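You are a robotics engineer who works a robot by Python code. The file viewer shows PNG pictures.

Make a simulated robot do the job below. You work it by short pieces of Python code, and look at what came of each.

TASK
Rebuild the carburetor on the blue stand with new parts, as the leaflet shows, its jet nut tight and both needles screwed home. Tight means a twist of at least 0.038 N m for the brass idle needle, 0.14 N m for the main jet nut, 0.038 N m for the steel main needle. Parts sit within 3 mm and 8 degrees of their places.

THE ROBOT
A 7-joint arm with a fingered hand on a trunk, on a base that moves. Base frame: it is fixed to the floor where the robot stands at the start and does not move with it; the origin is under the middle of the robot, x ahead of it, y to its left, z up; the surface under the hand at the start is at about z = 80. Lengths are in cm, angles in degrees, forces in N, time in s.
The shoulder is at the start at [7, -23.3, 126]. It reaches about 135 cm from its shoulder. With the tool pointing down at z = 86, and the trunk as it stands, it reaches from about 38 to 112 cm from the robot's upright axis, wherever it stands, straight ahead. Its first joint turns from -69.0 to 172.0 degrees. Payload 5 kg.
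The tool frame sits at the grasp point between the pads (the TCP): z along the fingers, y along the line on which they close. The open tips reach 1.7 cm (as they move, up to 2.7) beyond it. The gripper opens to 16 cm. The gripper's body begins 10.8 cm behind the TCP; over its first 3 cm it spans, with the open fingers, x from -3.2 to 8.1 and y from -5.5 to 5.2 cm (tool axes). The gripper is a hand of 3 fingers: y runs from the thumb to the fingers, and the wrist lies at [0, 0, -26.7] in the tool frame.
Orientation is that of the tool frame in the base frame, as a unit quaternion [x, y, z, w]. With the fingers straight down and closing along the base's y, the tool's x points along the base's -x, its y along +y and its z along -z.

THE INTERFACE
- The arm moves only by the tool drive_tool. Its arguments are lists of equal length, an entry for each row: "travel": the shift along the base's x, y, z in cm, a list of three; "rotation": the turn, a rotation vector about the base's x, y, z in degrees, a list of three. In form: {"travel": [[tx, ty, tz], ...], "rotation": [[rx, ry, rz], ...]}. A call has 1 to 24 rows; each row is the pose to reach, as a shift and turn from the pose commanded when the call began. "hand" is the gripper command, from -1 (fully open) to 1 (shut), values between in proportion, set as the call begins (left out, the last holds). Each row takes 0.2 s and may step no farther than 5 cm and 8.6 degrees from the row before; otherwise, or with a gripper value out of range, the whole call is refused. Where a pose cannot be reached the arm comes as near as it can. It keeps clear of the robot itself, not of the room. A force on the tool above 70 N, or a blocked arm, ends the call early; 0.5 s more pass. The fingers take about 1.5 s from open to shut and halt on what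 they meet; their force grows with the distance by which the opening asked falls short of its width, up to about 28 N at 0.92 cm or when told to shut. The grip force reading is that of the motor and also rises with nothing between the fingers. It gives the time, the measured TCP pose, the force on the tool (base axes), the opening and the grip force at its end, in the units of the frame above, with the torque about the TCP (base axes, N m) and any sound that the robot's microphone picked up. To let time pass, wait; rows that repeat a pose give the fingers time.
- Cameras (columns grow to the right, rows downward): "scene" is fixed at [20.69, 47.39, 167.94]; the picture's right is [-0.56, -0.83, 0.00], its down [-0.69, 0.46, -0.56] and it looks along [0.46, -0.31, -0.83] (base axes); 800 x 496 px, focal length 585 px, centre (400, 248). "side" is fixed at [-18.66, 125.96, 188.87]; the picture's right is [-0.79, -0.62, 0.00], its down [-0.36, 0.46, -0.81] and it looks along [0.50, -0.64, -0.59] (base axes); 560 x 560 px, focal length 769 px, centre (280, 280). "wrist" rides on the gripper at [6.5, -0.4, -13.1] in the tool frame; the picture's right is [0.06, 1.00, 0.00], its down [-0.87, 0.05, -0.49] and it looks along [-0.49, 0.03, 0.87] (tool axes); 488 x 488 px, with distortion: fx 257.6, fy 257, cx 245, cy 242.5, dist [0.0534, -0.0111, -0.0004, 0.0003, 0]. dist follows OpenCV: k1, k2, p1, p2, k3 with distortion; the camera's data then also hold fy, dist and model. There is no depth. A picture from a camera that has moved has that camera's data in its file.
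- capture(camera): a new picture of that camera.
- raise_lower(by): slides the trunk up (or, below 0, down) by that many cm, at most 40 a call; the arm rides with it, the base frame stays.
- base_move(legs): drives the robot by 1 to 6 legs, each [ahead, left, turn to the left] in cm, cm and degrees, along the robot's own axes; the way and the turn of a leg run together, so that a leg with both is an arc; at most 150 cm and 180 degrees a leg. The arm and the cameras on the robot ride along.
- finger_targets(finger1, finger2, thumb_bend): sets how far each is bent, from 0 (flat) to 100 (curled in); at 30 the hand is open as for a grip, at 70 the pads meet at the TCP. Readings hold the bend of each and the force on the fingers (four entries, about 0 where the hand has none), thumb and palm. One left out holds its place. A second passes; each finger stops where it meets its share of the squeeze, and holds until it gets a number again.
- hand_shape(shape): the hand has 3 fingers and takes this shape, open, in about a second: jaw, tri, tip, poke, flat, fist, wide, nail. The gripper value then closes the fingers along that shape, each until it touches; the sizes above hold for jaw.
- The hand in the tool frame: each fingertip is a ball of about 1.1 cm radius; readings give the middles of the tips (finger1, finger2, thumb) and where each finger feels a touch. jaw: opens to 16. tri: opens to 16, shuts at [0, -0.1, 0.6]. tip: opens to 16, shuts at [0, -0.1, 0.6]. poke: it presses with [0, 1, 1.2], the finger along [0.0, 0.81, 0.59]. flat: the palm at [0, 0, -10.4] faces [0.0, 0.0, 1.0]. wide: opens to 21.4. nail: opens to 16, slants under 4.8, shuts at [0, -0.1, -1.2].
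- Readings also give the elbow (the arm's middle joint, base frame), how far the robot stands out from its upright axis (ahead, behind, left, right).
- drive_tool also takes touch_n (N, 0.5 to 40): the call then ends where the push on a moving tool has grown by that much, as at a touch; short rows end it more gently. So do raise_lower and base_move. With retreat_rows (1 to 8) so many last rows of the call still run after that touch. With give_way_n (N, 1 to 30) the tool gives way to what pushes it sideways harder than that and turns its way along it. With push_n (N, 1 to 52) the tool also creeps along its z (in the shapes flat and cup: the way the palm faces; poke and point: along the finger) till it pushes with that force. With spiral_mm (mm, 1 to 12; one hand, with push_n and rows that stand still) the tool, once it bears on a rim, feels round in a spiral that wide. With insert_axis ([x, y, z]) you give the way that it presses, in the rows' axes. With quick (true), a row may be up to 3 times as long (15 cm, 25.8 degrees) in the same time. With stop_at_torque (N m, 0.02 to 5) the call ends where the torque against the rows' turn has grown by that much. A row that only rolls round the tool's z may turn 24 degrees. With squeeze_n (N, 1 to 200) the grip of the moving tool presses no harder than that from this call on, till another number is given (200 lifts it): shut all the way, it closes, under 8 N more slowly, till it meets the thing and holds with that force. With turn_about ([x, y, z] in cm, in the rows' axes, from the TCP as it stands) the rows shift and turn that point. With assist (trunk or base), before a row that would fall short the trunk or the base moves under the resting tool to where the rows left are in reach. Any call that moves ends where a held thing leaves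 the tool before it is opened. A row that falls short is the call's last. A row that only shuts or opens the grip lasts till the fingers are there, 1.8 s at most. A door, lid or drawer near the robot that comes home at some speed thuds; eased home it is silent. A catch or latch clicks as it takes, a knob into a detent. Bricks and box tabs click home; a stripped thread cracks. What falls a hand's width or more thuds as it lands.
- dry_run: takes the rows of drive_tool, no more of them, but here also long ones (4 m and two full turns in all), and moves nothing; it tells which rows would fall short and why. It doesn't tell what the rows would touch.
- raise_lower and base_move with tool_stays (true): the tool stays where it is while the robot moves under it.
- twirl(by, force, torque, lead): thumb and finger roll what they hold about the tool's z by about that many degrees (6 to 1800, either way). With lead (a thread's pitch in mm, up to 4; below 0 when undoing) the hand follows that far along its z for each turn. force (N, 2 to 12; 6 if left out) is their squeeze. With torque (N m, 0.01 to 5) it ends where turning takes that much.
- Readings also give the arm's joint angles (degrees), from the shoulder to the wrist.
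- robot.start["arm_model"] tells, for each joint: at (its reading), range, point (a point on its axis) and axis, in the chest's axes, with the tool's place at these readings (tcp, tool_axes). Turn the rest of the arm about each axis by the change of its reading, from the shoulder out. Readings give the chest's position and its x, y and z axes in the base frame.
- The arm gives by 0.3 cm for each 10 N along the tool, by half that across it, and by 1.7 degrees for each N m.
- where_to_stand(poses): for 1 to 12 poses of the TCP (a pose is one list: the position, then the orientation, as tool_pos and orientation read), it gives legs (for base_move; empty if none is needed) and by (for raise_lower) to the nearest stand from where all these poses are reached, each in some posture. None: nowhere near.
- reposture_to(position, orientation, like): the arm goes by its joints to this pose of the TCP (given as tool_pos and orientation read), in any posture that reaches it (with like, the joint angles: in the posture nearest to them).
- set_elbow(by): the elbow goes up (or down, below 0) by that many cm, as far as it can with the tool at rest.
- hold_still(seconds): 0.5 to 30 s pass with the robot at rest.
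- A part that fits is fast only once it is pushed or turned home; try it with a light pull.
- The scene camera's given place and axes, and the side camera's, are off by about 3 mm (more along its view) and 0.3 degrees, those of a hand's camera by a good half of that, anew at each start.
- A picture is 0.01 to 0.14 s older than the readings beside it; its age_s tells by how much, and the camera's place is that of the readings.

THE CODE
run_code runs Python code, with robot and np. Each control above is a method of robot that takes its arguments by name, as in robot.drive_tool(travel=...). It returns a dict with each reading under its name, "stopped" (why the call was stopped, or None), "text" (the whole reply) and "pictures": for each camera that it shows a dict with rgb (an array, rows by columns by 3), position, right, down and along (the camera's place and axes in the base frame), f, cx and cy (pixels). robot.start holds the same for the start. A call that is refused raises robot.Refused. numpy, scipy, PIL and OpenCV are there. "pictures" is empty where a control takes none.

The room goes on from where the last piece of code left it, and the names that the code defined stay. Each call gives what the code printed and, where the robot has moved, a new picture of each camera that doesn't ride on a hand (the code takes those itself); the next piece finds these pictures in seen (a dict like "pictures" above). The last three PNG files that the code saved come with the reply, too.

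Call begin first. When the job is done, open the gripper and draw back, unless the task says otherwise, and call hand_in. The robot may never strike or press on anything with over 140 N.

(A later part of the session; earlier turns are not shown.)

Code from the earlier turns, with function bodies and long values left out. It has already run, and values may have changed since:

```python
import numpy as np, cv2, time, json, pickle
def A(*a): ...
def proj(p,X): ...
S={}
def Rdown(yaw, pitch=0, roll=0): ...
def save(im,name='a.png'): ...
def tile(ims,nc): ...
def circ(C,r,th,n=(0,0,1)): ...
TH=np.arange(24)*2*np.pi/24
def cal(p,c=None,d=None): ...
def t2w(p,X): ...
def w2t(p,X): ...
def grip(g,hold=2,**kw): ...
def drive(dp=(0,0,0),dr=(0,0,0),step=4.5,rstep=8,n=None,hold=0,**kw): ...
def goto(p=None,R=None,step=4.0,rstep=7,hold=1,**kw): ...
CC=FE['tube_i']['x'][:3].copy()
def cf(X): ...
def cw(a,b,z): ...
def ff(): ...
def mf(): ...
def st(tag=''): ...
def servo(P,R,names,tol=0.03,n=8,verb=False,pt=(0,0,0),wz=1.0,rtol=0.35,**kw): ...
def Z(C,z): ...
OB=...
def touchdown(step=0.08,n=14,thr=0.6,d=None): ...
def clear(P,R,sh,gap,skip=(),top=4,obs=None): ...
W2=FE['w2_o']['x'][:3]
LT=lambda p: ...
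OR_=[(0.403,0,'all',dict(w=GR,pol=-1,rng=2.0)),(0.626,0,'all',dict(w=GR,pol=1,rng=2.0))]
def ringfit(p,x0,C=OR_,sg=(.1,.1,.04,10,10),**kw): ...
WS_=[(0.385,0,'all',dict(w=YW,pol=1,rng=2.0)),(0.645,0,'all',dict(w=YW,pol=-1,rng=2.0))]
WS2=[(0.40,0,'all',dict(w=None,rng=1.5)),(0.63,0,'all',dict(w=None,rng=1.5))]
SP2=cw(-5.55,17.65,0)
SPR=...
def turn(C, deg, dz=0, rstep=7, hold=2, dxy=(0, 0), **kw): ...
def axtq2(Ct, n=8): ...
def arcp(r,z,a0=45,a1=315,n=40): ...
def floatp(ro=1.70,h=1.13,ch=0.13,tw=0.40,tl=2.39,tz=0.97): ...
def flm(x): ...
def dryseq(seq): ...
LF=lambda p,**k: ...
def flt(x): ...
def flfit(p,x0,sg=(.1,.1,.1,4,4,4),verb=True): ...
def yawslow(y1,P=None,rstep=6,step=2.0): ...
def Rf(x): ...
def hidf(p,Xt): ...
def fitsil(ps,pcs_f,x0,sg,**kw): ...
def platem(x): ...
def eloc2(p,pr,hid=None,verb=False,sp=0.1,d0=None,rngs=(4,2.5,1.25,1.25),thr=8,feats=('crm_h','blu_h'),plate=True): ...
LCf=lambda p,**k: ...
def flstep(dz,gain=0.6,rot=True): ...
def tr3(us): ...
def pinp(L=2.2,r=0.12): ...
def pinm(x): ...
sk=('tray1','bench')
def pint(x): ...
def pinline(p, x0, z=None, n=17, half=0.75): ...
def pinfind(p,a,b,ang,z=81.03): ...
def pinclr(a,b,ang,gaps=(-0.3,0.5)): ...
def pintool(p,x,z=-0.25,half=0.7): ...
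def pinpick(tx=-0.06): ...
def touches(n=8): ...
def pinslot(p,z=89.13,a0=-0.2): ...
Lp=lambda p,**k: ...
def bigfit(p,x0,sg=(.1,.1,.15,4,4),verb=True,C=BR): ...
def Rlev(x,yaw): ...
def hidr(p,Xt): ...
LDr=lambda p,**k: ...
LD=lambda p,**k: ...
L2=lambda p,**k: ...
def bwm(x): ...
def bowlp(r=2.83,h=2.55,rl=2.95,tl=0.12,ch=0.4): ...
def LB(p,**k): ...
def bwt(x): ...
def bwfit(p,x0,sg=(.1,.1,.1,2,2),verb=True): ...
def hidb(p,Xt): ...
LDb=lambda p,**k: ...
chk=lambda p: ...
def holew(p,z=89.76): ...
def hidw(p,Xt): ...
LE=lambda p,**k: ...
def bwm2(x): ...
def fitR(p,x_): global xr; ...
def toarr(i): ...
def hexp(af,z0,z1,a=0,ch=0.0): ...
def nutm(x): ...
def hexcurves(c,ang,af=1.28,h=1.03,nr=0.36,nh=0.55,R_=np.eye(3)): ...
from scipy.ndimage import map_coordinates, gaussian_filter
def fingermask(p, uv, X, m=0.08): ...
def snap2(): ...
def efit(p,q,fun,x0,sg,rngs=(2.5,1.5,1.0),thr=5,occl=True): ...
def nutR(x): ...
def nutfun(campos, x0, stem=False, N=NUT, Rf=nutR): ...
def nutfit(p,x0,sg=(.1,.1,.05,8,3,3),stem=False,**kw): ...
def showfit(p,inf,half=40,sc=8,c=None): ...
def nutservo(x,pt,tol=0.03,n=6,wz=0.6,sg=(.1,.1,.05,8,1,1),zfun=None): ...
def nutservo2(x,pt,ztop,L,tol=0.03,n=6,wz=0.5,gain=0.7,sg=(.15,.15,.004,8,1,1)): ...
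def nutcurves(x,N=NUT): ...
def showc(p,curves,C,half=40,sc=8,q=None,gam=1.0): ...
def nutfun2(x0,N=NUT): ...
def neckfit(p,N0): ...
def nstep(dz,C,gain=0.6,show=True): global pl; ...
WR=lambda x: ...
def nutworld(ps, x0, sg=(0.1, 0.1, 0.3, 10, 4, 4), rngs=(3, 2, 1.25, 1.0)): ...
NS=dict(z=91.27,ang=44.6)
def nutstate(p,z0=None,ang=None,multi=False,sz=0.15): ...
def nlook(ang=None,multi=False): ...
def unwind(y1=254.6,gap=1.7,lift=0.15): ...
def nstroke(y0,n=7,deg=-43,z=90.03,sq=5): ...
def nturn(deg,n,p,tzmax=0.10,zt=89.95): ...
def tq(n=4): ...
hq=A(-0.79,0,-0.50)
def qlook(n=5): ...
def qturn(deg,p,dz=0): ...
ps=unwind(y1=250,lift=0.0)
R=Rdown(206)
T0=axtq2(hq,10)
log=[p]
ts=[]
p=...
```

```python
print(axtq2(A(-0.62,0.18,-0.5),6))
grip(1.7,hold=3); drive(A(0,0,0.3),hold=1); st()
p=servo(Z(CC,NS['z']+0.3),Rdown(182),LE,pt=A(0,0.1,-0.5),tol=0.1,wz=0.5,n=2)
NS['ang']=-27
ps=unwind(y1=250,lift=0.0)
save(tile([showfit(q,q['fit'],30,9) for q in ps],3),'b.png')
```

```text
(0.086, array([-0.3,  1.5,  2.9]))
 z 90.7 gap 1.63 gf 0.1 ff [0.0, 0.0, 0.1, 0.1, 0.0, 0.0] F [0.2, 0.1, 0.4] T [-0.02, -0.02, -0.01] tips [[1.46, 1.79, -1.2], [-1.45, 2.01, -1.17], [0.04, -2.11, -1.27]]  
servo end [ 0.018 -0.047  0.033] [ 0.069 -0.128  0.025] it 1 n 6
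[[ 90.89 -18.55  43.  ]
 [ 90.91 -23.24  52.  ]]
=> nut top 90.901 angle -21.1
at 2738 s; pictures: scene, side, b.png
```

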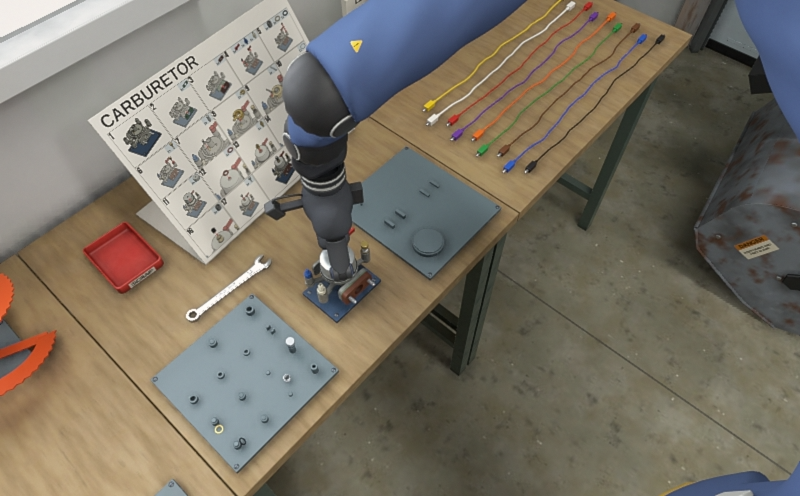

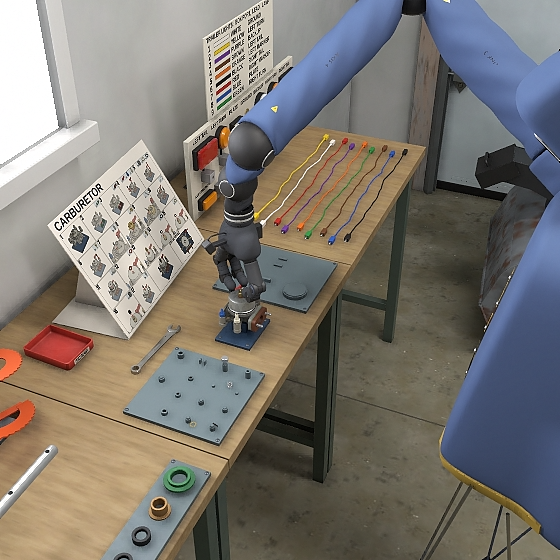

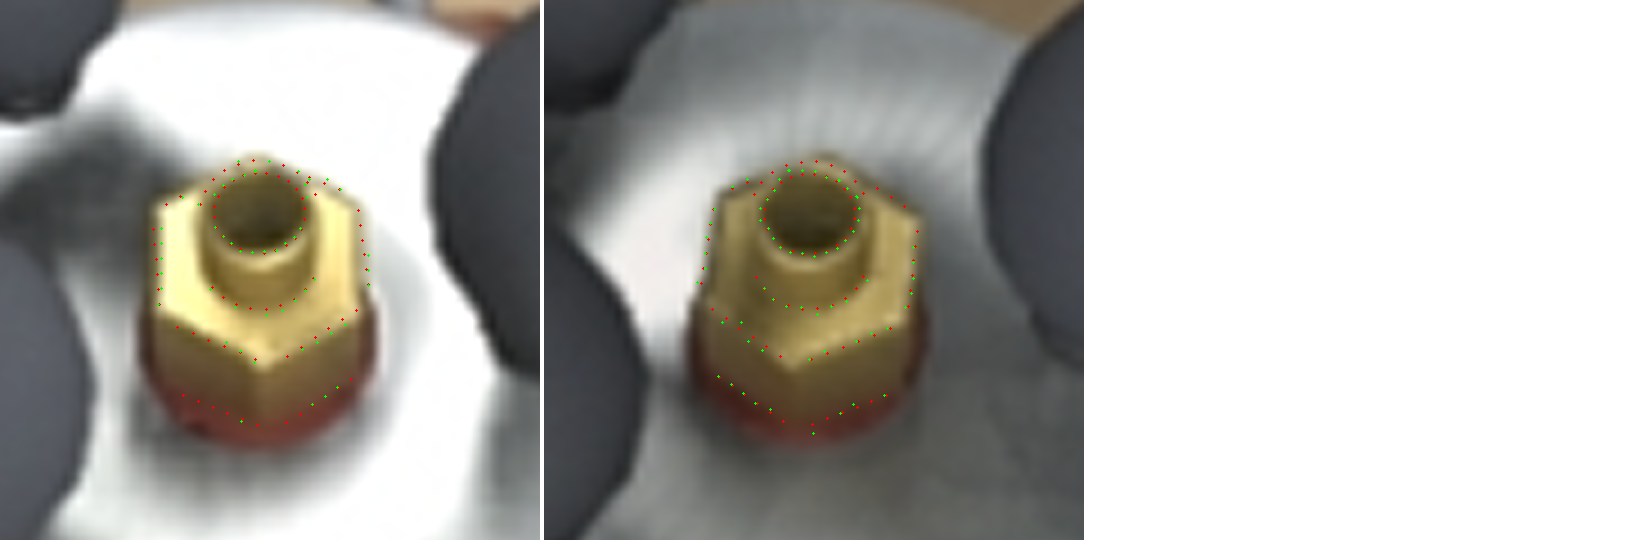

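```python
print(OB['bowlC'],OB['p5'],OB['p2'],OB['p6'],OB['p1'],OB['p3'],OB['sp2'],OB['steelN'])
print(OR_,WS_,WS2,SPR)
P=S['cp'].copy(); goto(A(P[0],P[1],96),step=2.5)
O2=cw(-8,28.7,0); print(O2,W2,SP2)
grip(4.5,hold=3)
yawslow(180,Z(O2,96)+A(0,0,0),rstep=8,step=3); goto(Z(O2,85)+A(2,0,0),step=3); drive(hold=1)
OV=[]; p=snap2(); print(LT(p)); OV.append(p)
save(showc(p,[circ(Z(cw(-7.75,29.39,0),82.05),0.5,TH)],Z(cw(-6,28.7,0),81),110,5,q=cal(p),gam=0.8))
```

```text
('cyl', array([68.709, 27.482,  0.   ]), 2.85, 90.0, 87.3) ('cyl', array([53.787, 53.962,  0.   ]), 0.55, 82.1) ('cyl', array([58.818, 55.275,  0.   ]), 0.55, 82.1) ('cyl', array([55.103, 48.921,  0.   ]), 0.55, 82.05) ('cyl', array([70.849, 50.323,  0.   ]), 0.65, 82.05) ('cyl', array([60.134, 50.234,  0.   ]), 0.55, 82.05) ('cyl', array([58.881, 43.158,  0.   ]), 0.53, 81.9) ('cyl', array([62.72, 40.08,  0.  ]), 0.74, 84.35)
[(0.403, 0, 'all', {'w': (0.3333333333333333, 0.3333333333333333, 0.3333333333333333), 'pol': -1, 'rng': 2.0}), (0.626, 0, 'all', {'w': (0.3333333333333333, 0.3333333333333333, 0.3333333333333333), 'pol': 1, 'rng': 2.0})] [(0.385, 0, 'all', {'w': (0.5, 0.3, -0.8), 'pol': 1, 'rng': 2.0}), (0.645, 0, 'all', {'w': (0.5, 0.3, -0.8), 'pol': -1, 'rng': 2.0})] [(0.4, 0, 'all', {'w': None, 'rng': 1.5}), (0.63, 0, 'all', {'w': None, 'rng': 1.5})] [(0.52, 0.79, 'far', {'w': None, 'rng': 1.5}), (0.52, 0.06, 'near', {'w': None, 'rng': 1.5}), (0.4, 0.79, 'near', {'w': (0.3333333333333333, 0.3333333333333333, 0.3333333333333333), 'pol': 1, 'rng': 1.5}), (0.4, 0.1, 'far', {'w': (0.3333333333333333, 0.3333333333333333, 0.3333333333333333), 'pol': 1, 'rng': 1.5})]
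[53.719 53.231  0.   ] [57.606 55.275 80.921] [58.881 43.158  0.   ]
5
at 2745 s; pictures: scene, side, a.png
```

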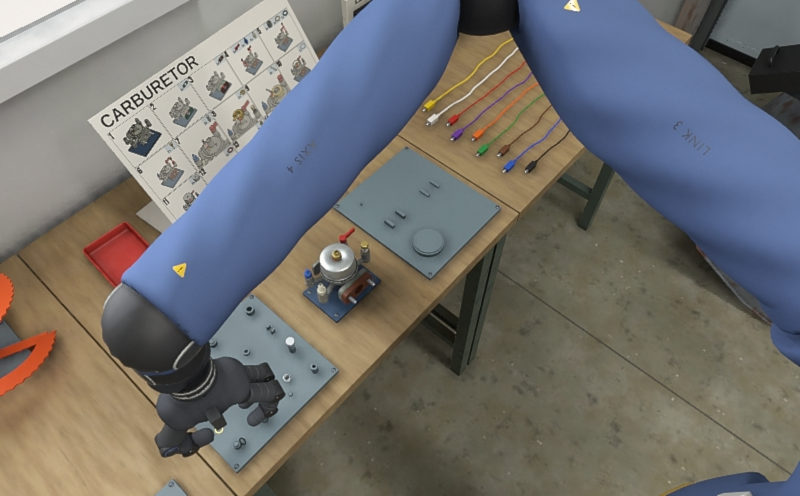

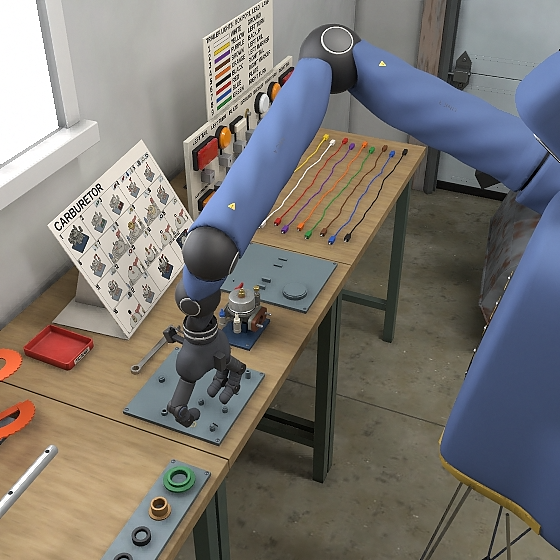

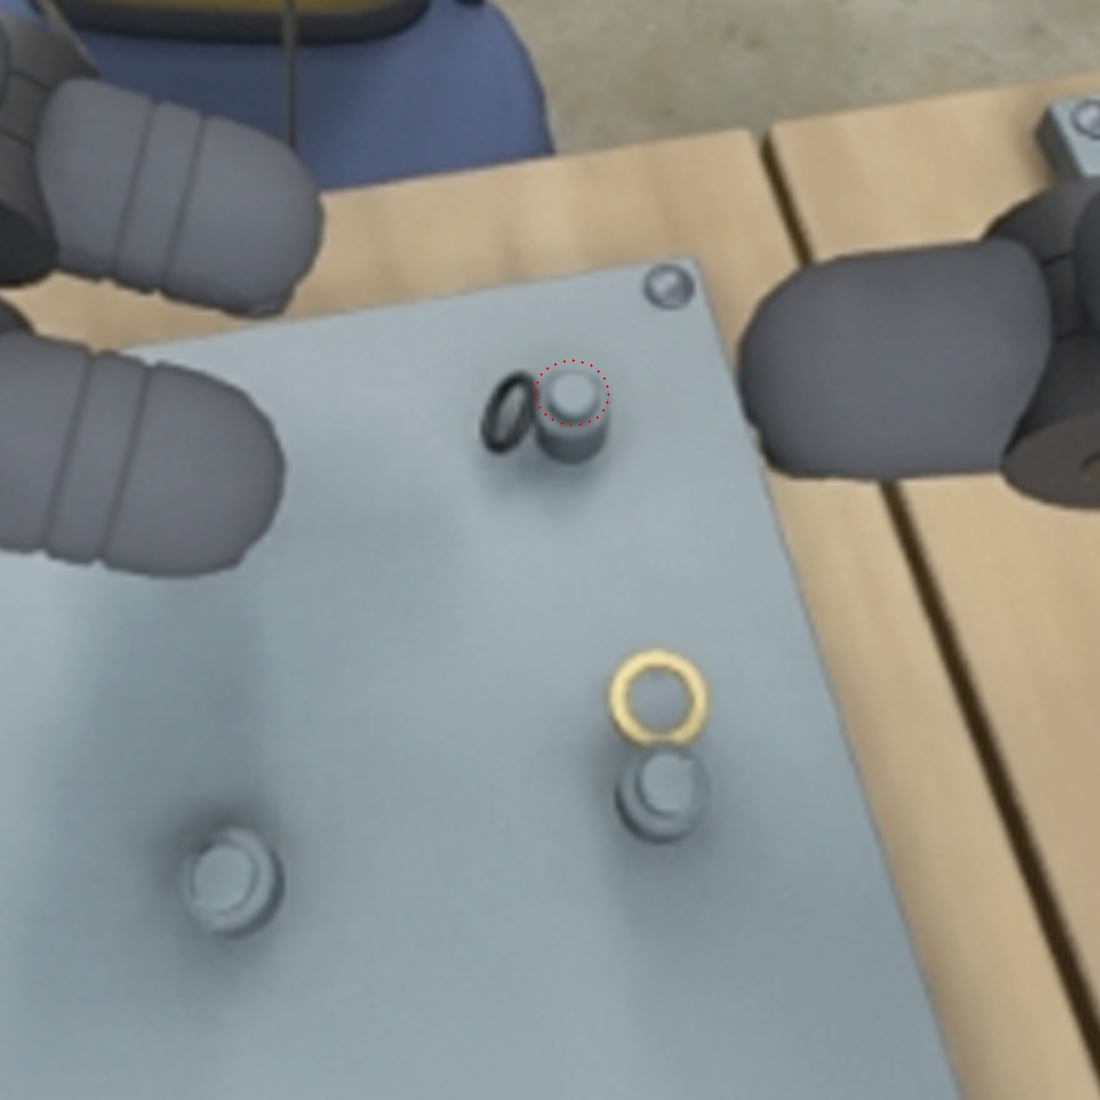

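```python
OB['nutC']=('cyl',CC.copy(),0.78,90.92,89.8); OB['nutNk']=('cyl',CC.copy(),0.37,91.5,89.8)
for y in (120,60):
    R=Rdown(y); yawslow(y,Z(O2,84.6)-R@A(0.5,0,0),rstep=8,step=3); drive(hold=1); p=snap2(); print(LT(p)); OV.append(p)
def ringm(x,Rm=0.515):
    # centre, azimuth of the lean (towards the peg), angle from flat
    az,tl=np.radians(x[3:5]); u=A(np.cos(az)*np.cos(tl),np.sin(az)*np.cos(tl),np.sin(tl)); v=A(-np.sin(az),np.cos(az),0)
    th=np.radians(np.arange(0,360,10)); return x[:3]+Rm*(np.outer(np.cos(th),u)+np.outer(np.sin(th),v))
from scipy.optimize import minimize
Gs=[gaussian_filter(q['rgb'].astype(float).mean(2),0.7) for q in OV]
def cost(x):
    c=0
    for q,g in zip(OV,Gs):
        uv=proj(cal(q),ringm(x)); c+=map_coordinates(g,[uv[:,1],uv[:,0]],order=1).mean()
    return c
P5=OB['p5'][1]; bs=None
for az in (70,90,110):
  for tl in (50,65):
    x0=np.r_[O2[:2],81.45,az,tl]; r=minimize(lambda z:cost(x0+z*A(.1,.1,.1,5,5)),np.zeros(5),method='Nelder-Mead',options=dict(initial_simplex=np.vstack([np.zeros(5),np.eye(5)]),maxiter=600))
    xo=x0+r.x*A(.1,.1,.1,5,5)
    if bs is None or r.fun<bs[0]: bs=(r.fun,xo)
xo=bs[1]; print(bs, cf(xo[:3]), xo[:2]-P5[:2])
save(tile([showc(q,[ringm(xo),circ(Z(P5,80.9),0.5,TH),circ(Z(P5,82.05),0.33,TH)],Z(O2,81.4),30,9,q=cal(q),gam=0.8) for q in OV],3))
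```

```text
4
6
(np.float64(111.40449949725489), array([53.834, 53.08 , 81.378, 85.973, 58.25 ])) [-7.927 28.525 81.378] [ 0.047 -0.882]
at 2750 s; pictures: scene, side, a.png
```

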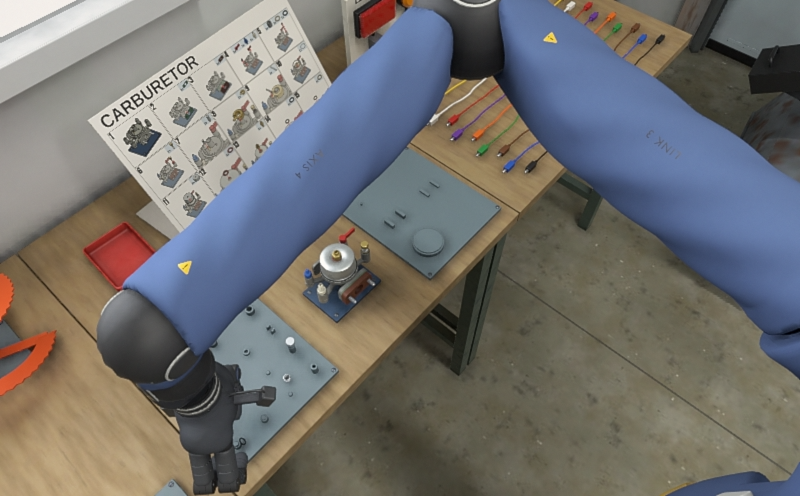

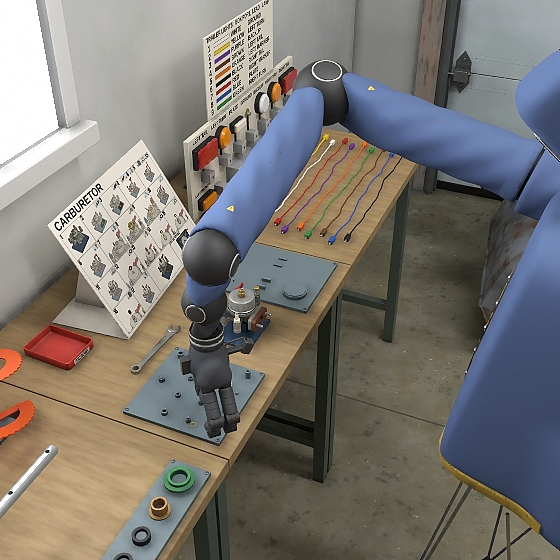

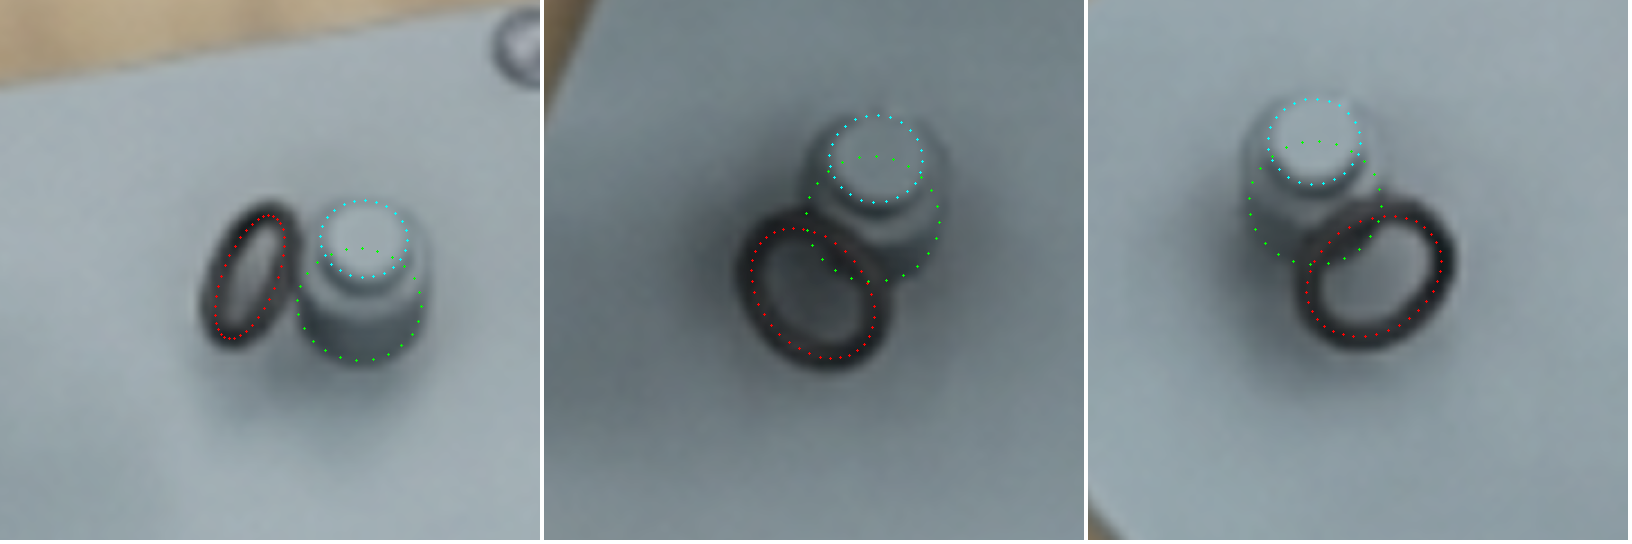

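```python
OB['p5']=('cyl',P5,0.51,81.8); OB['p5t']=('cyl',P5,0.34,82.08)
f2b=A(-1.5,3.35,-1.18)
for pit in (5,-5):
    R=Rdown(55,pit); print(pit,(R@A(-1.5,3.35,-0.15))[2],(R@A(1.5,3.35,-0.15))[2])
for hd in (-25,-35,-45,-55):
    h=A(np.cos(np.radians(hd)),np.sin(np.radians(hd)),0); n=A(h[1],-h[0],0); R=Rdown(hd+90)
    out=[]
    for s in (-1.6,-0.8,0,0.8,1.6):
        B=Z(P5+n*1.62+h*s,81.97); out.append(clear(B-R@f2b,R,'nail',4.6,skip=sk,top=2))
    foot=A(53.815,52.81,0)-P5; print(hd,'foot lateral',round(foot@n,2),'along',round(foot@h,2),out)
```

```text
5 0.28016281883524913 0.01869559059227458
-5 0.01869559059227458 0.28016281883524913
-25 foot lateral 1.03 along 0.51 [[(0.38, 'p6', 2), (0.74, 'p5', 1)], [(0.28, 'p5', 1), (0.43, 'p5t', 1)], [(0.09, 'p5', 1), (0.25, 'p5t', 1)], [(0.17, 'p5', 1), (0.26, 'p5t', 1)], [(0.24, 'p6', 0), (0.27, 'p5', 1)]]
-35 foot lateral 0.93 along 0.68 [[(-0.43, 'p6', 2), (0.74, 'p5', 1)], [(0.28, 'p5', 1), (0.36, 'p6', 2)], [(0.09, 'p5', 1), (0.25, 'p5t', 1)], [(0.17, 'p5', 1), (0.26, 'p5t', 1)], [(0.27, 'p5', 1), (0.32, 'p4', 2)]]
-45 foot lateral 0.79 along 0.83 [[(-0.84, 'p6', 2), (0.74, 'p5', 1)], [(-0.11, 'p6', 2), (0.28, 'p5', 1)], [(0.09, 'p5', 1), (0.25, 'p5t', 1)], [(0.06, 'sp2', 2), (0.17, 'p5', 1)], [(-0.21, 'sp2', 2), (0.27, 'p5', 1)]]
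-55 foot lateral 0.64 along 0.96 [[(-0.38, 'p6', 2), (0.74, 'p5', 1)], [(0.01, 'p6', 2), (0.28, 'p5', 1)], [(0.09, 'p5', 1), (0.25, 'p5t', 1)], [(0.17, 'p5', 1), (0.19, 'p7', 2)], [(-0.04, 'p7', 2), (0.02, 'sp2', 2)]]
at 2750 s; pictures: none, as the robot has not moved
```

```python
hd=-26; h=A(np.cos(np.radians(hd)),np.sin(np.radians(hd)),0); nn=A(h[1],-h[0],0); R=Rdown(hd+90,-5)
grip(4.6,hold=2); st(); f2b=A(S['r']['fingertips'][1]); f2b=A(-1.5,f2b[1],-1.18)
B=Z(P5+nn*1.63+h*-1.45,81.97)
goto(B+A(0,0,2.5)-R@f2b,R,step=1.5,rstep=4)
p=servo(B+A(0,0,1.4),R,LT,pt=f2b,tol=0.06,wz=0.5,n=3)
p=servo(B+A(0,0,0.25),R,LT,pt=f2b,tol=0.05,wz=0.7,n=4)
print(touchdown(0.06,9,0.25)); st(); drive(A(0,0,0.04),hold=1); st()
p=snap2(); LT(p); print(t2w(p,f2b)-B); log=[p]
save(showc(p,[ringm(xo),circ(Z(P5,80.9),0.5,TH)],Z(O2,81.4),70,7,q=cal(p),gam=0.8))
```

```text
z 84.45 gap 4.72 gf 0.1 ff [0.0, 0.1, 0.0, 0.1, 0.0, 0.0] F [-0.06, -0.01, 0.13] T [0.01, 0.0, -0.03] tips [[1.55, 3.48, -1.22], [-1.57, 3.25, -1.16], [-0.01, -3.5, -1.34]]  
servo end [ 0.    -0.034 -0.007] [0.136 0.199 0.093] it 2 n 3
servo end [ 0.02   0.051 -0.041] [ 0.001 -0.049  0.065] it 4 n 4
True
 z 80.85 gap 4.76 gf 0.1 ff [0.0, 0.4, 0.1, 0.0, 0.0, 0.1] F [1.1, 0.5, 0.4] T [0.02, 0.01, 0.01] tips [[1.55, 3.48, -1.22], [-1.57, 3.25, -1.16], [-0.01, -3.5, -1.34]]  {'touch': [None, [-2.08, 2.7, -0.09], None]}
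 z 80.87 gap 4.73 gf 0.1 ff [0.0, 1.2, 0.0, 0.1, 0.0, 0.0] F [-0.2, -0.2, 0.9] T [0.07, 0.05, -0.05] tips [[1.55, 3.48, -1.22], [-1.57, 3.25, -1.16], [-0.01, -3.5, -1.34]]  {'touch': [None, [-2.22, 2.69, -0.08], None]}
[ 0.103 -0.031  0.031]
at 2759 s; pictures: scene, side, a.png
```

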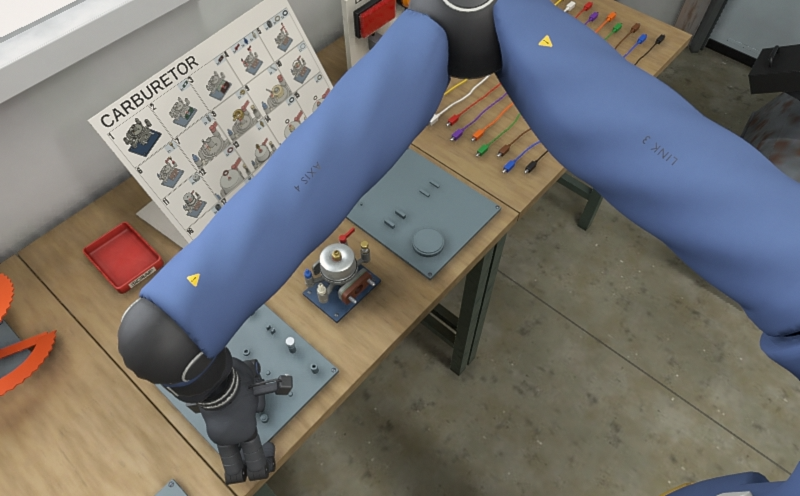

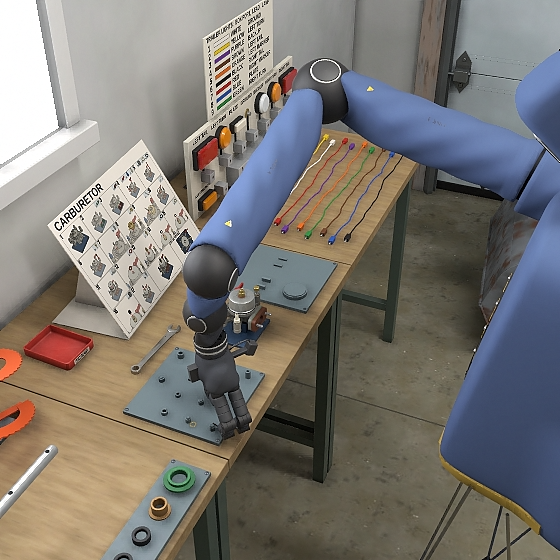

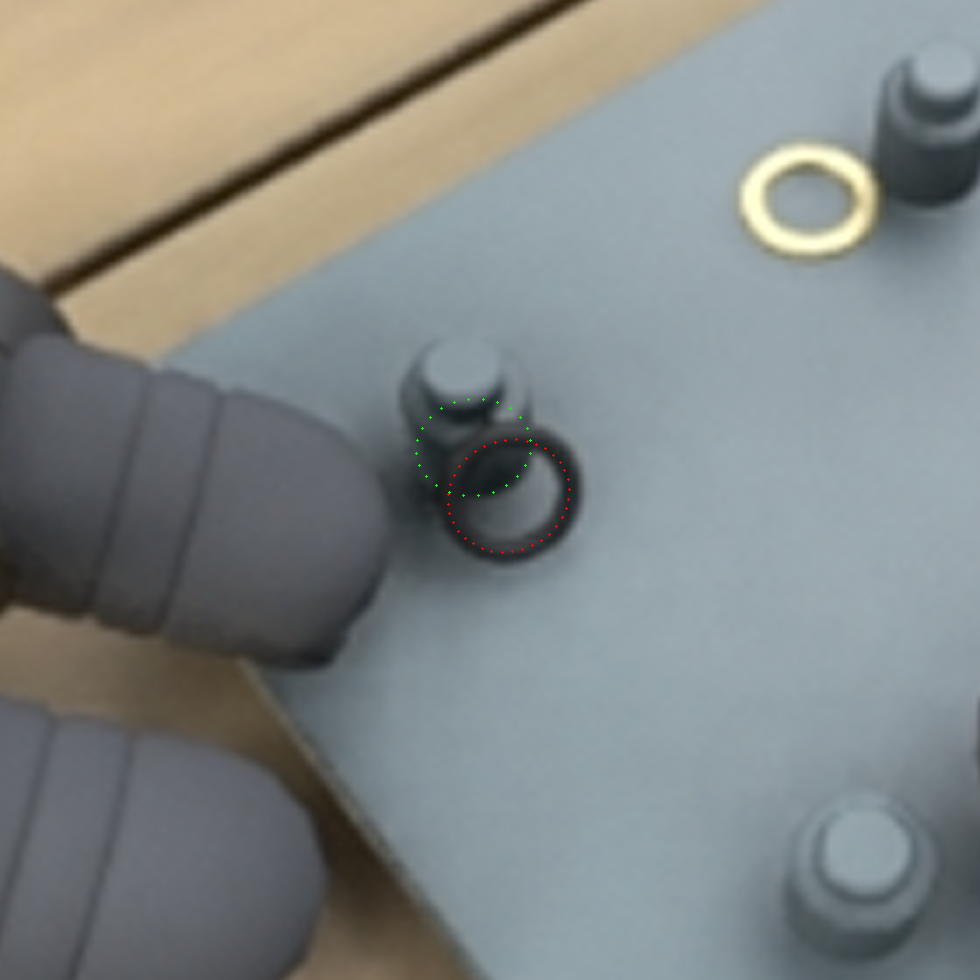

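```python
def pstep(d):
    global p
    X=t2w(p,f2b); lat=(X-P5)@nn; f=ff()[1]
    dz=0.04 if f>0.9 else (-0.02 if f<0.15 else 0)
    drive(h*d+nn*np.clip((1.63-lat)*0.5,-0.05,0.05)+A(0,0,dz),step=0.15,hold=2); p=snap2(); LT(p); X=t2w(p,f2b)
    print('s %.2f lat %.2f z %.2f'%((X-P5)@h,(X-P5)@nn,X[2]),ff(),mf(),S['r'].get('touch'),S['r'].get('sound') or ''); return p
log=[]
for d in (0.45,0.25,0.25,0.25,0.25,0.25):
    log.append(pstep(d))
    if ff()[1]>3: break
save(tile([showc(q,[circ(Z(P5,80.9),0.5,TH)],Z(O2+h*0.6,81.2),35,8,q=cal(q),gam=0.8) for q in log],3))
```

```text
s -0.91 lat 1.66 z 82.04 [0.1, 0.5, 0.1, 0.1, 0.0, 0.1] [-0.47, 0.03, 0.75] [None, [-2.19, 2.78, -0.09], None] 
s -0.68 lat 1.66 z 82.04 [0.1, 0.1, 0.0, 0.1, 0.0, 0.1] [0.06, 0.23, -0.22] None 
s -0.48 lat 1.66 z 82.03 [0.0, 0.1, 0.0, 0.0, 0.0, 0.1] [0.38, -0.17, 0.36] None 
s -0.23 lat 1.63 z 81.99 [0.1, 0.5, 0.0, 0.1, 0.0, 0.0] [-0.17, 0.33, 0.44] [None, [-2.11, 2.65, -0.09], None] 
s 0.03 lat 1.61 z 81.99 [0.0, 0.1, 0.0, 0.1, 0.1, 0.0] [-0.11, 0.27, 0.18] None 
s 0.30 lat 1.58 z 82.01 [0.0, 1.8, 0.0, 0.0, 0.0, 0.0] [-0.53, 0.12, 1.21] [None, [-2.12, 2.77, -0.01], None]
at 2765 s; pictures: scene, side, a.png
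```

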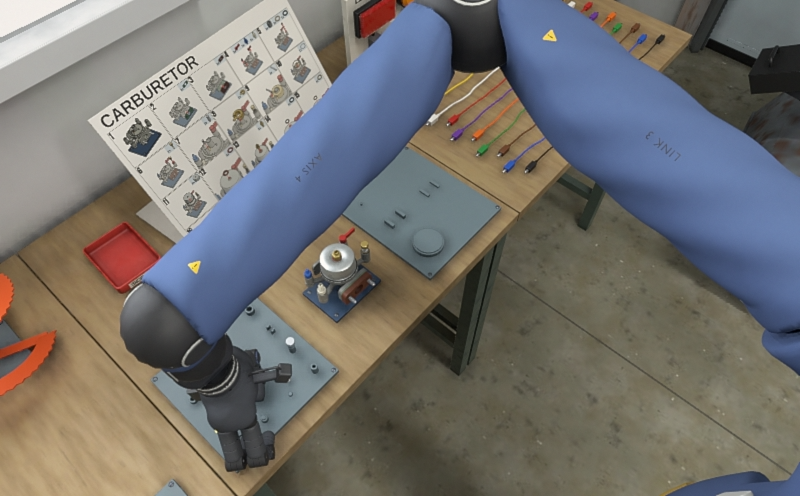

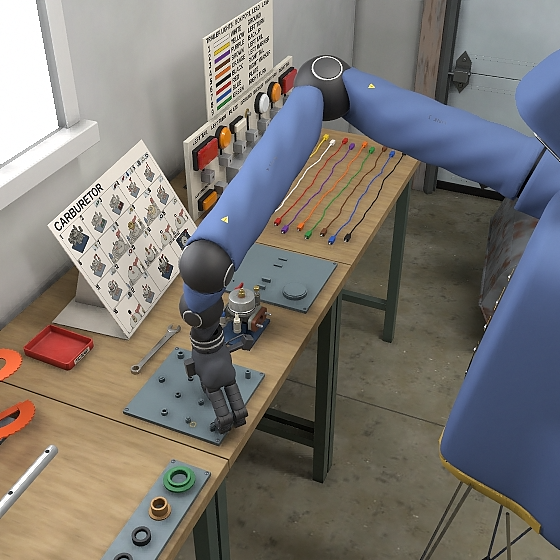

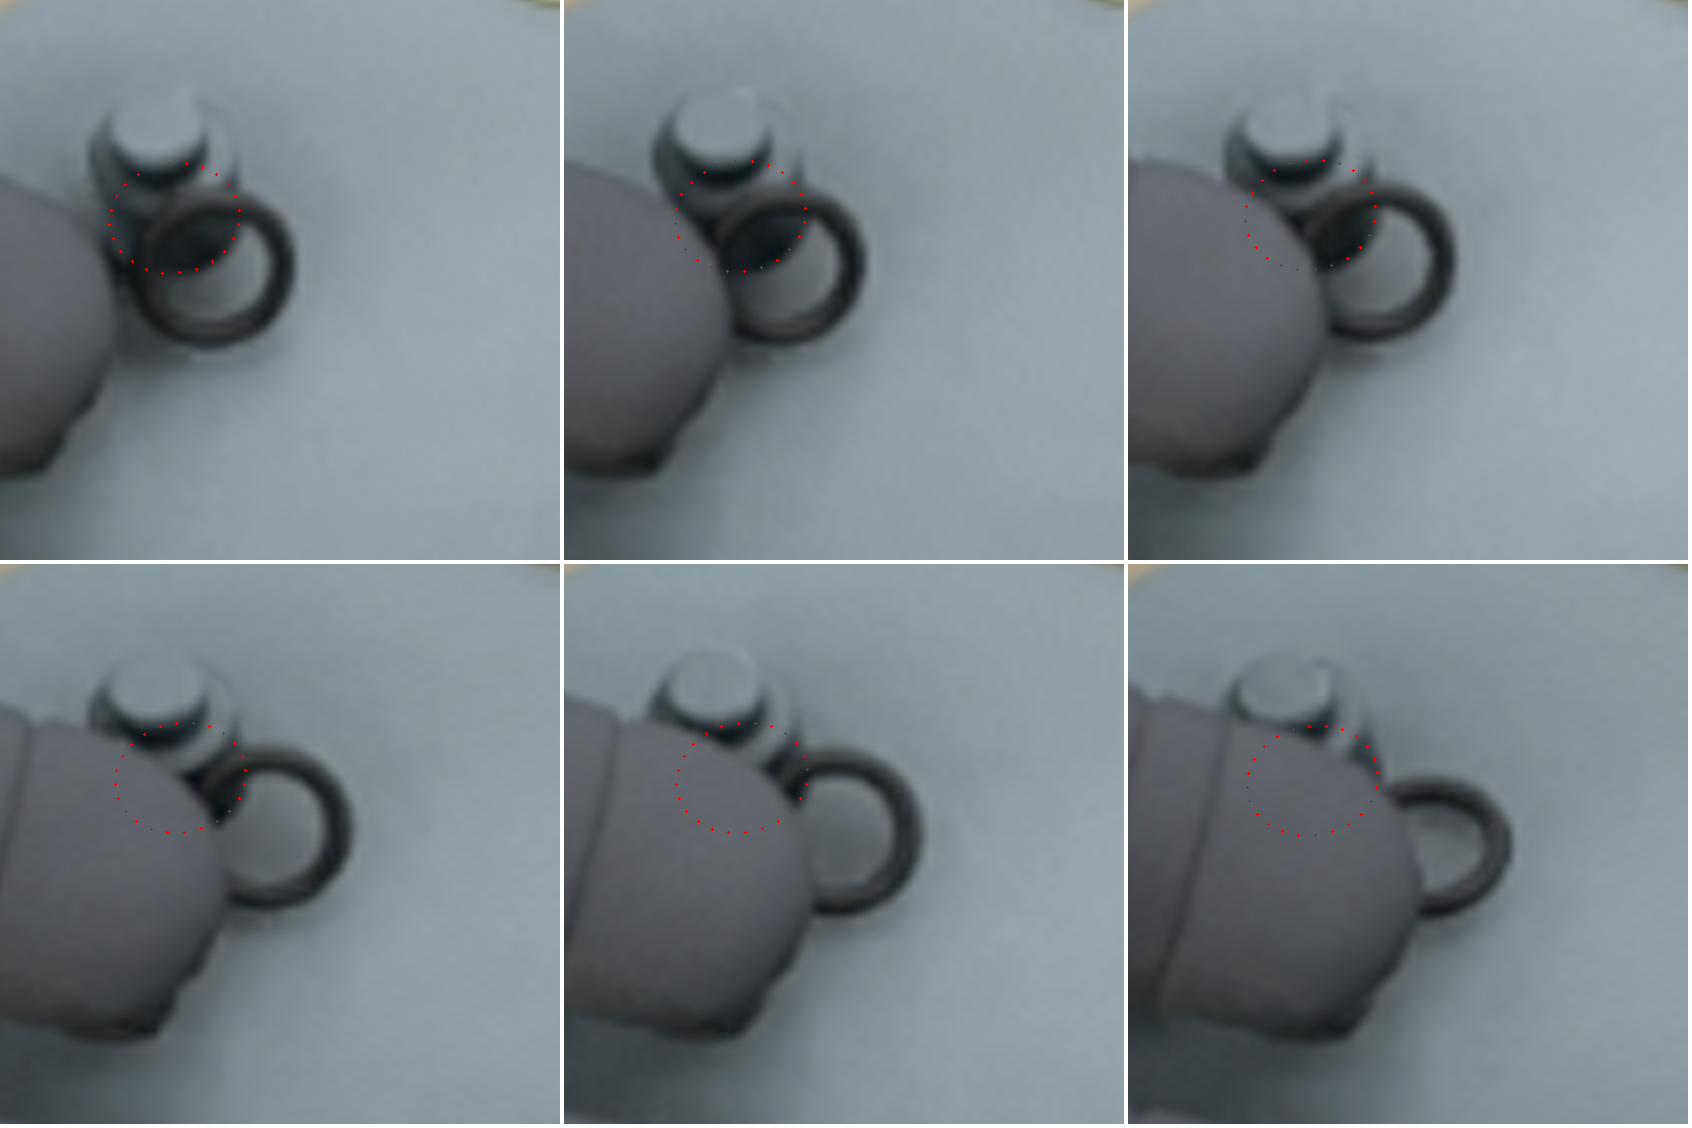

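```python
drive(-h*0.25+A(0,0,0.15),hold=1); drive(A(0,0,2.2),step=1); goto(Z(O2+h*1.0,83.3)-Rdown(64)@A(0.8,0,0),Rdown(64),step=1.5,rstep=3); drive(hold=1)
p=snap2(); print(LT(p))
def findflat(p,C,circs,z,rad=0.8):
    best=None
    for dx in np.arange(-rad,rad+.01,0.2):
        for dy in np.arange(-rad,rad+.01,0.2):
            c=Z(C+A(dx,dy,0),z); uv=proj(cal(p),circ(c,0.515,TH)); v=map_coordinates(p['rgb'].astype(float).mean(2),[uv[:,1],uv[:,0]],order=1).mean()
            if best is None or v<best[0]: best=(v,c)
    x,inf=ringfit(p,A(*w2t(p,best[1]),0,0),circs,sg=(.15,.15,.01,6,6),verb=False); return x,inf
x,inf=findflat(p,P5+h*1.2+nn*0.6,OR_,80.97); O3=Z(t2w(p,x[:3]),0); print(x,O3,np.linalg.norm(O3-P5),np.degrees(np.arctan2(*(P5-O3)[[1,0]])))
po=A(0.77,0,-0.12)
for y in range(-70,275,15):
    R=Rdown(y); print(y,clear(Z(O3,80.9)-R@po,R,'nail',(1.1),skip=sk,top=2),clear(Z(O3,80.9)-R@po,R,'nail',0.5,skip=sk,top=1))
save(showc(p,[circ(Z(O3,80.97),0.515,TH),circ(Z(P5,80.9),0.5,TH)],Z(O3,81),50,8,q=cal(p),gam=0.8))
```

```text
4
[ 0.679  0.162  2.212 -1.019 -1.194] [54.4   52.997  0.   ] 1.142920207830521 122.43575669949672
-70 [(-0.3, 'p2', 0), (0.35, 'p5', 0)] [(-0.11, 'p2', 0)]
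-55 [(0.07, 'p5', 0), (0.23, 'p2', 0)] [(-0.21, 'p5', 0)]
-40 [(-0.39, 'p2', 1), (-0.22, 'p5', 0)] [(-0.5, 'p5', 0)]
-25 [(-0.51, 'p5', 0), (-0.4, 'p2', 1)] [(-0.77, 'p5', 0)]
-10 [(-0.74, 'p5', 0), (-0.62, 'p5t', 0)] [(-0.92, 'p5t', 0)]
5 [(-0.84, 'p5', 0), (-0.75, 'p5t', 0)] [(-1.02, 'p5t', 0)]
20 [(-0.8, 'p5', 0), (-0.69, 'p5t', 0)] [(-0.87, 'p5', 0)]
35 [(-0.61, 'p5', 0), (-0.47, 'p5t', 0)] [(-0.7, 'p5', 0)]
50 [(-0.33, 'p5', 0), (-0.18, 'p5t', 0)] [(-0.42, 'p5', 0)]
65 [(-0.04, 'p5', 0), (0.12, 'p5t', 0)] [(-0.14, 'p5', 0)]
80 [(0.12, 'p5', 1), (0.28, 'p5t', 1)] [(-0.01, 'p5', 1)]
95 [(-0.29, 'p2', 2), (0.12, 'p5', 1)] [(-0.2, 'p2', 2)]
110 [(-0.5, 'p2', 2), (0.25, 'p5', 1)] [(-0.38, 'p2', 2)]
125 [(0.03, 'p2', 2), (0.08, 'p5', 2)] [(-0.21, 'p5', 2)]
140 [(-0.21, 'p5', 2), (-0.09, 'p5t', 2)] [(-0.48, 'p5', 2)]
155 [(-0.48, 'p5', 2), (-0.38, 'p5t', 2)] [(-0.73, 'p5', 2)]
170 [(-0.69, 'p5', 2), (-0.62, 'p5t', 2)] [(-0.92, 'p5t', 2)]
185 [(-0.79, 'p5', 2), (-0.75, 'p5t', 2)] [(-1.03, 'p5t', 2)]
200 [(-0.76, 'p5', 2), (-0.71, 'p5t', 2)] [(-0.91, 'p5t', 2)]
215 [(-0.6, 'p5', 2), (-0.52, 'p6', 1)] [(-0.72, 'p5', 2)]
230 [(-0.7, 'p6', 1), (-0.35, 'p5', 2)] [(-0.63, 'p6', 1)]
245 [(-0.42, 'p6', 1), (-0.07, 'p5', 2)] [(-0.39, 'p6', 1)]
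260 [(0.05, 'p6', 1), (0.22, 'p5', 2)] [(0.05, 'p6', 1)]
at 2769 s; pictures: scene, side, a.png
```

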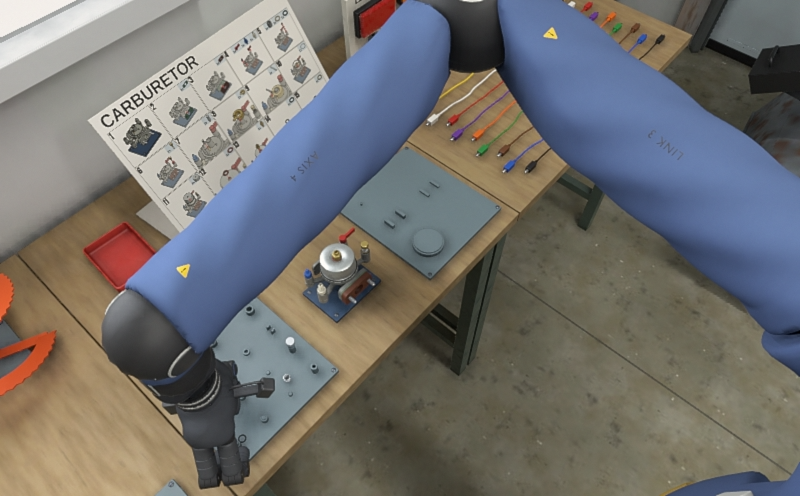

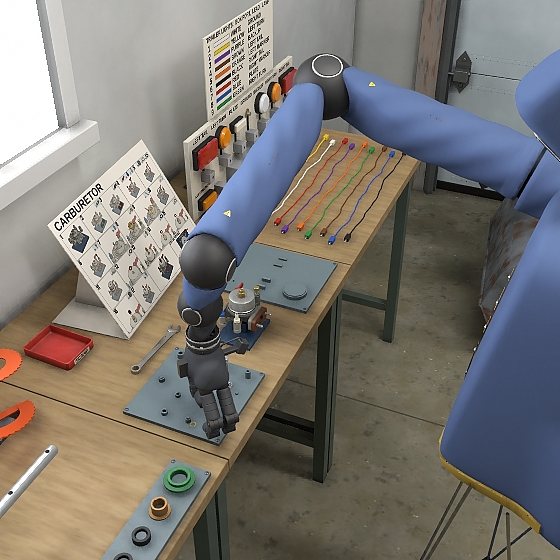

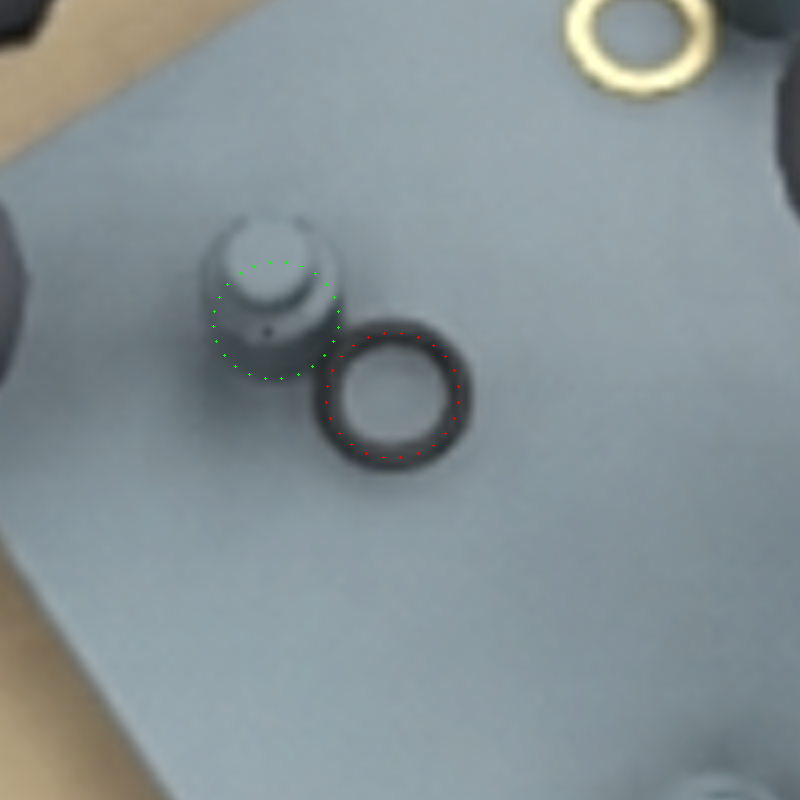

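```python
OB['p2']=('cyl',OB['p2'][1],0.51,81.8); OB['p2t']=('cyl',OB['p2'][1],0.34,82.08)
OB['p6']=('cyl',OB['p6'][1],0.51,81.8); OB['p6t']=('cyl',OB['p6'][1],0.34,82.08)
OB['w2']=('cyl',Z(W2,0),0.66,81.0)
def bestyaws(C,pt,gaps=(1.0,0.4),ys=range(-76,280,4),k=6,skip=sk):
    o=[]
    for y in ys:
        R=Rdown(y); c=min(clear(Z(C,80.9)-R@pt,R,'nail',g,skip=skip,top=1)[0] for g in gaps); o.append((c[0],y,c[1],c[2]))
    return sorted(o,reverse=True)[:k]
print(bestyaws(O3,po))
for d in (0.8,1.4,2.0):
    for hd in (0,15,30):
        C=O3+d*A(np.cos(np.radians(hd)),np.sin(np.radians(hd)),0); print(d,hd,bestyaws(C,po,ys=range(-76,280,8),k=3))
print('washer',bestyaws(Z(W2,0),po,skip=sk+('w2',)))
```

```text
[(0.26, 272, 'p2t', 0), (0.2, 268, 'p5', 2), (0.14, 264, 'p5', 2), (0.08, 276, 'p2t', 0), (0.07, 260, 'p5', 2), (0.01, 76, 'p5', 1)]
0.8 0 [(0.07, -44, 'p2t', 1), (0.02, -52, 'p2t', 0), (-0.07, 84, 'p5', 1)]
0.8 15 [(0.14, -52, 'p2t', 0), (-0.07, -44, 'p2t', 1), (-0.16, 276, 'p2t', 0)]
0.8 30 [(0.23, -52, 'p2t', 1), (-0.1, 156, 'p5', 2), (-0.13, -60, 'p2t', 0)]
1.4 0 [(0.11, -44, 'p2t', 0), (-0.01, 84, 'p5', 0), (-0.21, 172, 'p6t', 0)]
1.4 15 [(0.13, -44, 'w2', 0), (-0.07, -52, 'p2t', 0), (-0.17, 172, 'p6t', 0)]
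1.4 30 [(0.09, -52, 'w2', 0), (-0.11, 180, 'p5', 2), (-0.17, -44, 'p2t', 1)]
2.0 0 [(0.24, 172, 'p6t', 0), (0.02, 84, 'p5', 0), (-0.14, 180, 'p6t', 1)]
2.0 15 [(0.04, 180, 'p6t', 1), (-0.07, -44, 'w2', 0), (-0.16, 172, 'p5', 1)]
2.0 30 [(-0.06, 188, 'p6t', 1), (-0.07, -52, 'w2', 0), (-0.12, -44, 'p2', 1)]
washer [(-0.02, -52, 'p2', 0), (-0.03, -8, 'p2', 2), (-0.03, -48, 'p2', 1), (-0.06, -12, 'p2', 1), (-0.07, -44, 'p2', 1), (-0.09, -16, 'p2', 1)]
at 2769 s; pictures: none, as the robot has not moved
```

```python
drive(A(0,0,3),step=1.5); grip(1.0,hold=4); st()
R=Rdown(271); yawslow(180,Z(O3,87),rstep=8); yawslow(271,Z(O3,84.5)-R@po,rstep=8); print(S['r']['joint angles'],S['r']['stopped'],S['r']["joints allow a turn about the tool's z of"])
RZ=80.97
p=servo(Z(O3,RZ),R,LT,pt=A(0.77,0,1.5),tol=0.05,wz=0.5,n=4)
p=snap2(); LT(p); x,inf=ringfit(p,A(*w2t(p,Z(O3,RZ)),0,0),OR_,sg=(.15,.15,.005,1,1),verb=False); print(x,inf['good'].shape,t2w(p,x[:3]))
save(showc(p,[circ(Z(O3,80.97),0.515,TH),circ(Z(P5,80.9),0.5,TH)],Z(O3,81),80,6,q=cal(p),gam=0.8))
```

```text
z 86.15 gap 1.0 gf 0.0 ff [0.0, 0.0, 0.0, 0.0, 0.0, 0.0] F [-0.08, -0.11, -0.04] T [-0.01, 0.01, -0.01] tips [[1.47, 1.48, -1.19], [-1.47, 1.48, -1.14], [-0.04, -1.68, -1.35]]  
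[122.2, -14.6, -123.1, 104.3, -43.1, 20.9, -153.0] None [330.0, -20.0]
servo end [ 0.052 -0.036 -0.011] [ 0.382  0.168 -0.001] it 4 n 5
[ 0.742  0.062  1.512  0.393 -0.493] (46, 3) [54.411 53.007 80.97 ]
at 2781 s; pictures: scene, side, a.png
```

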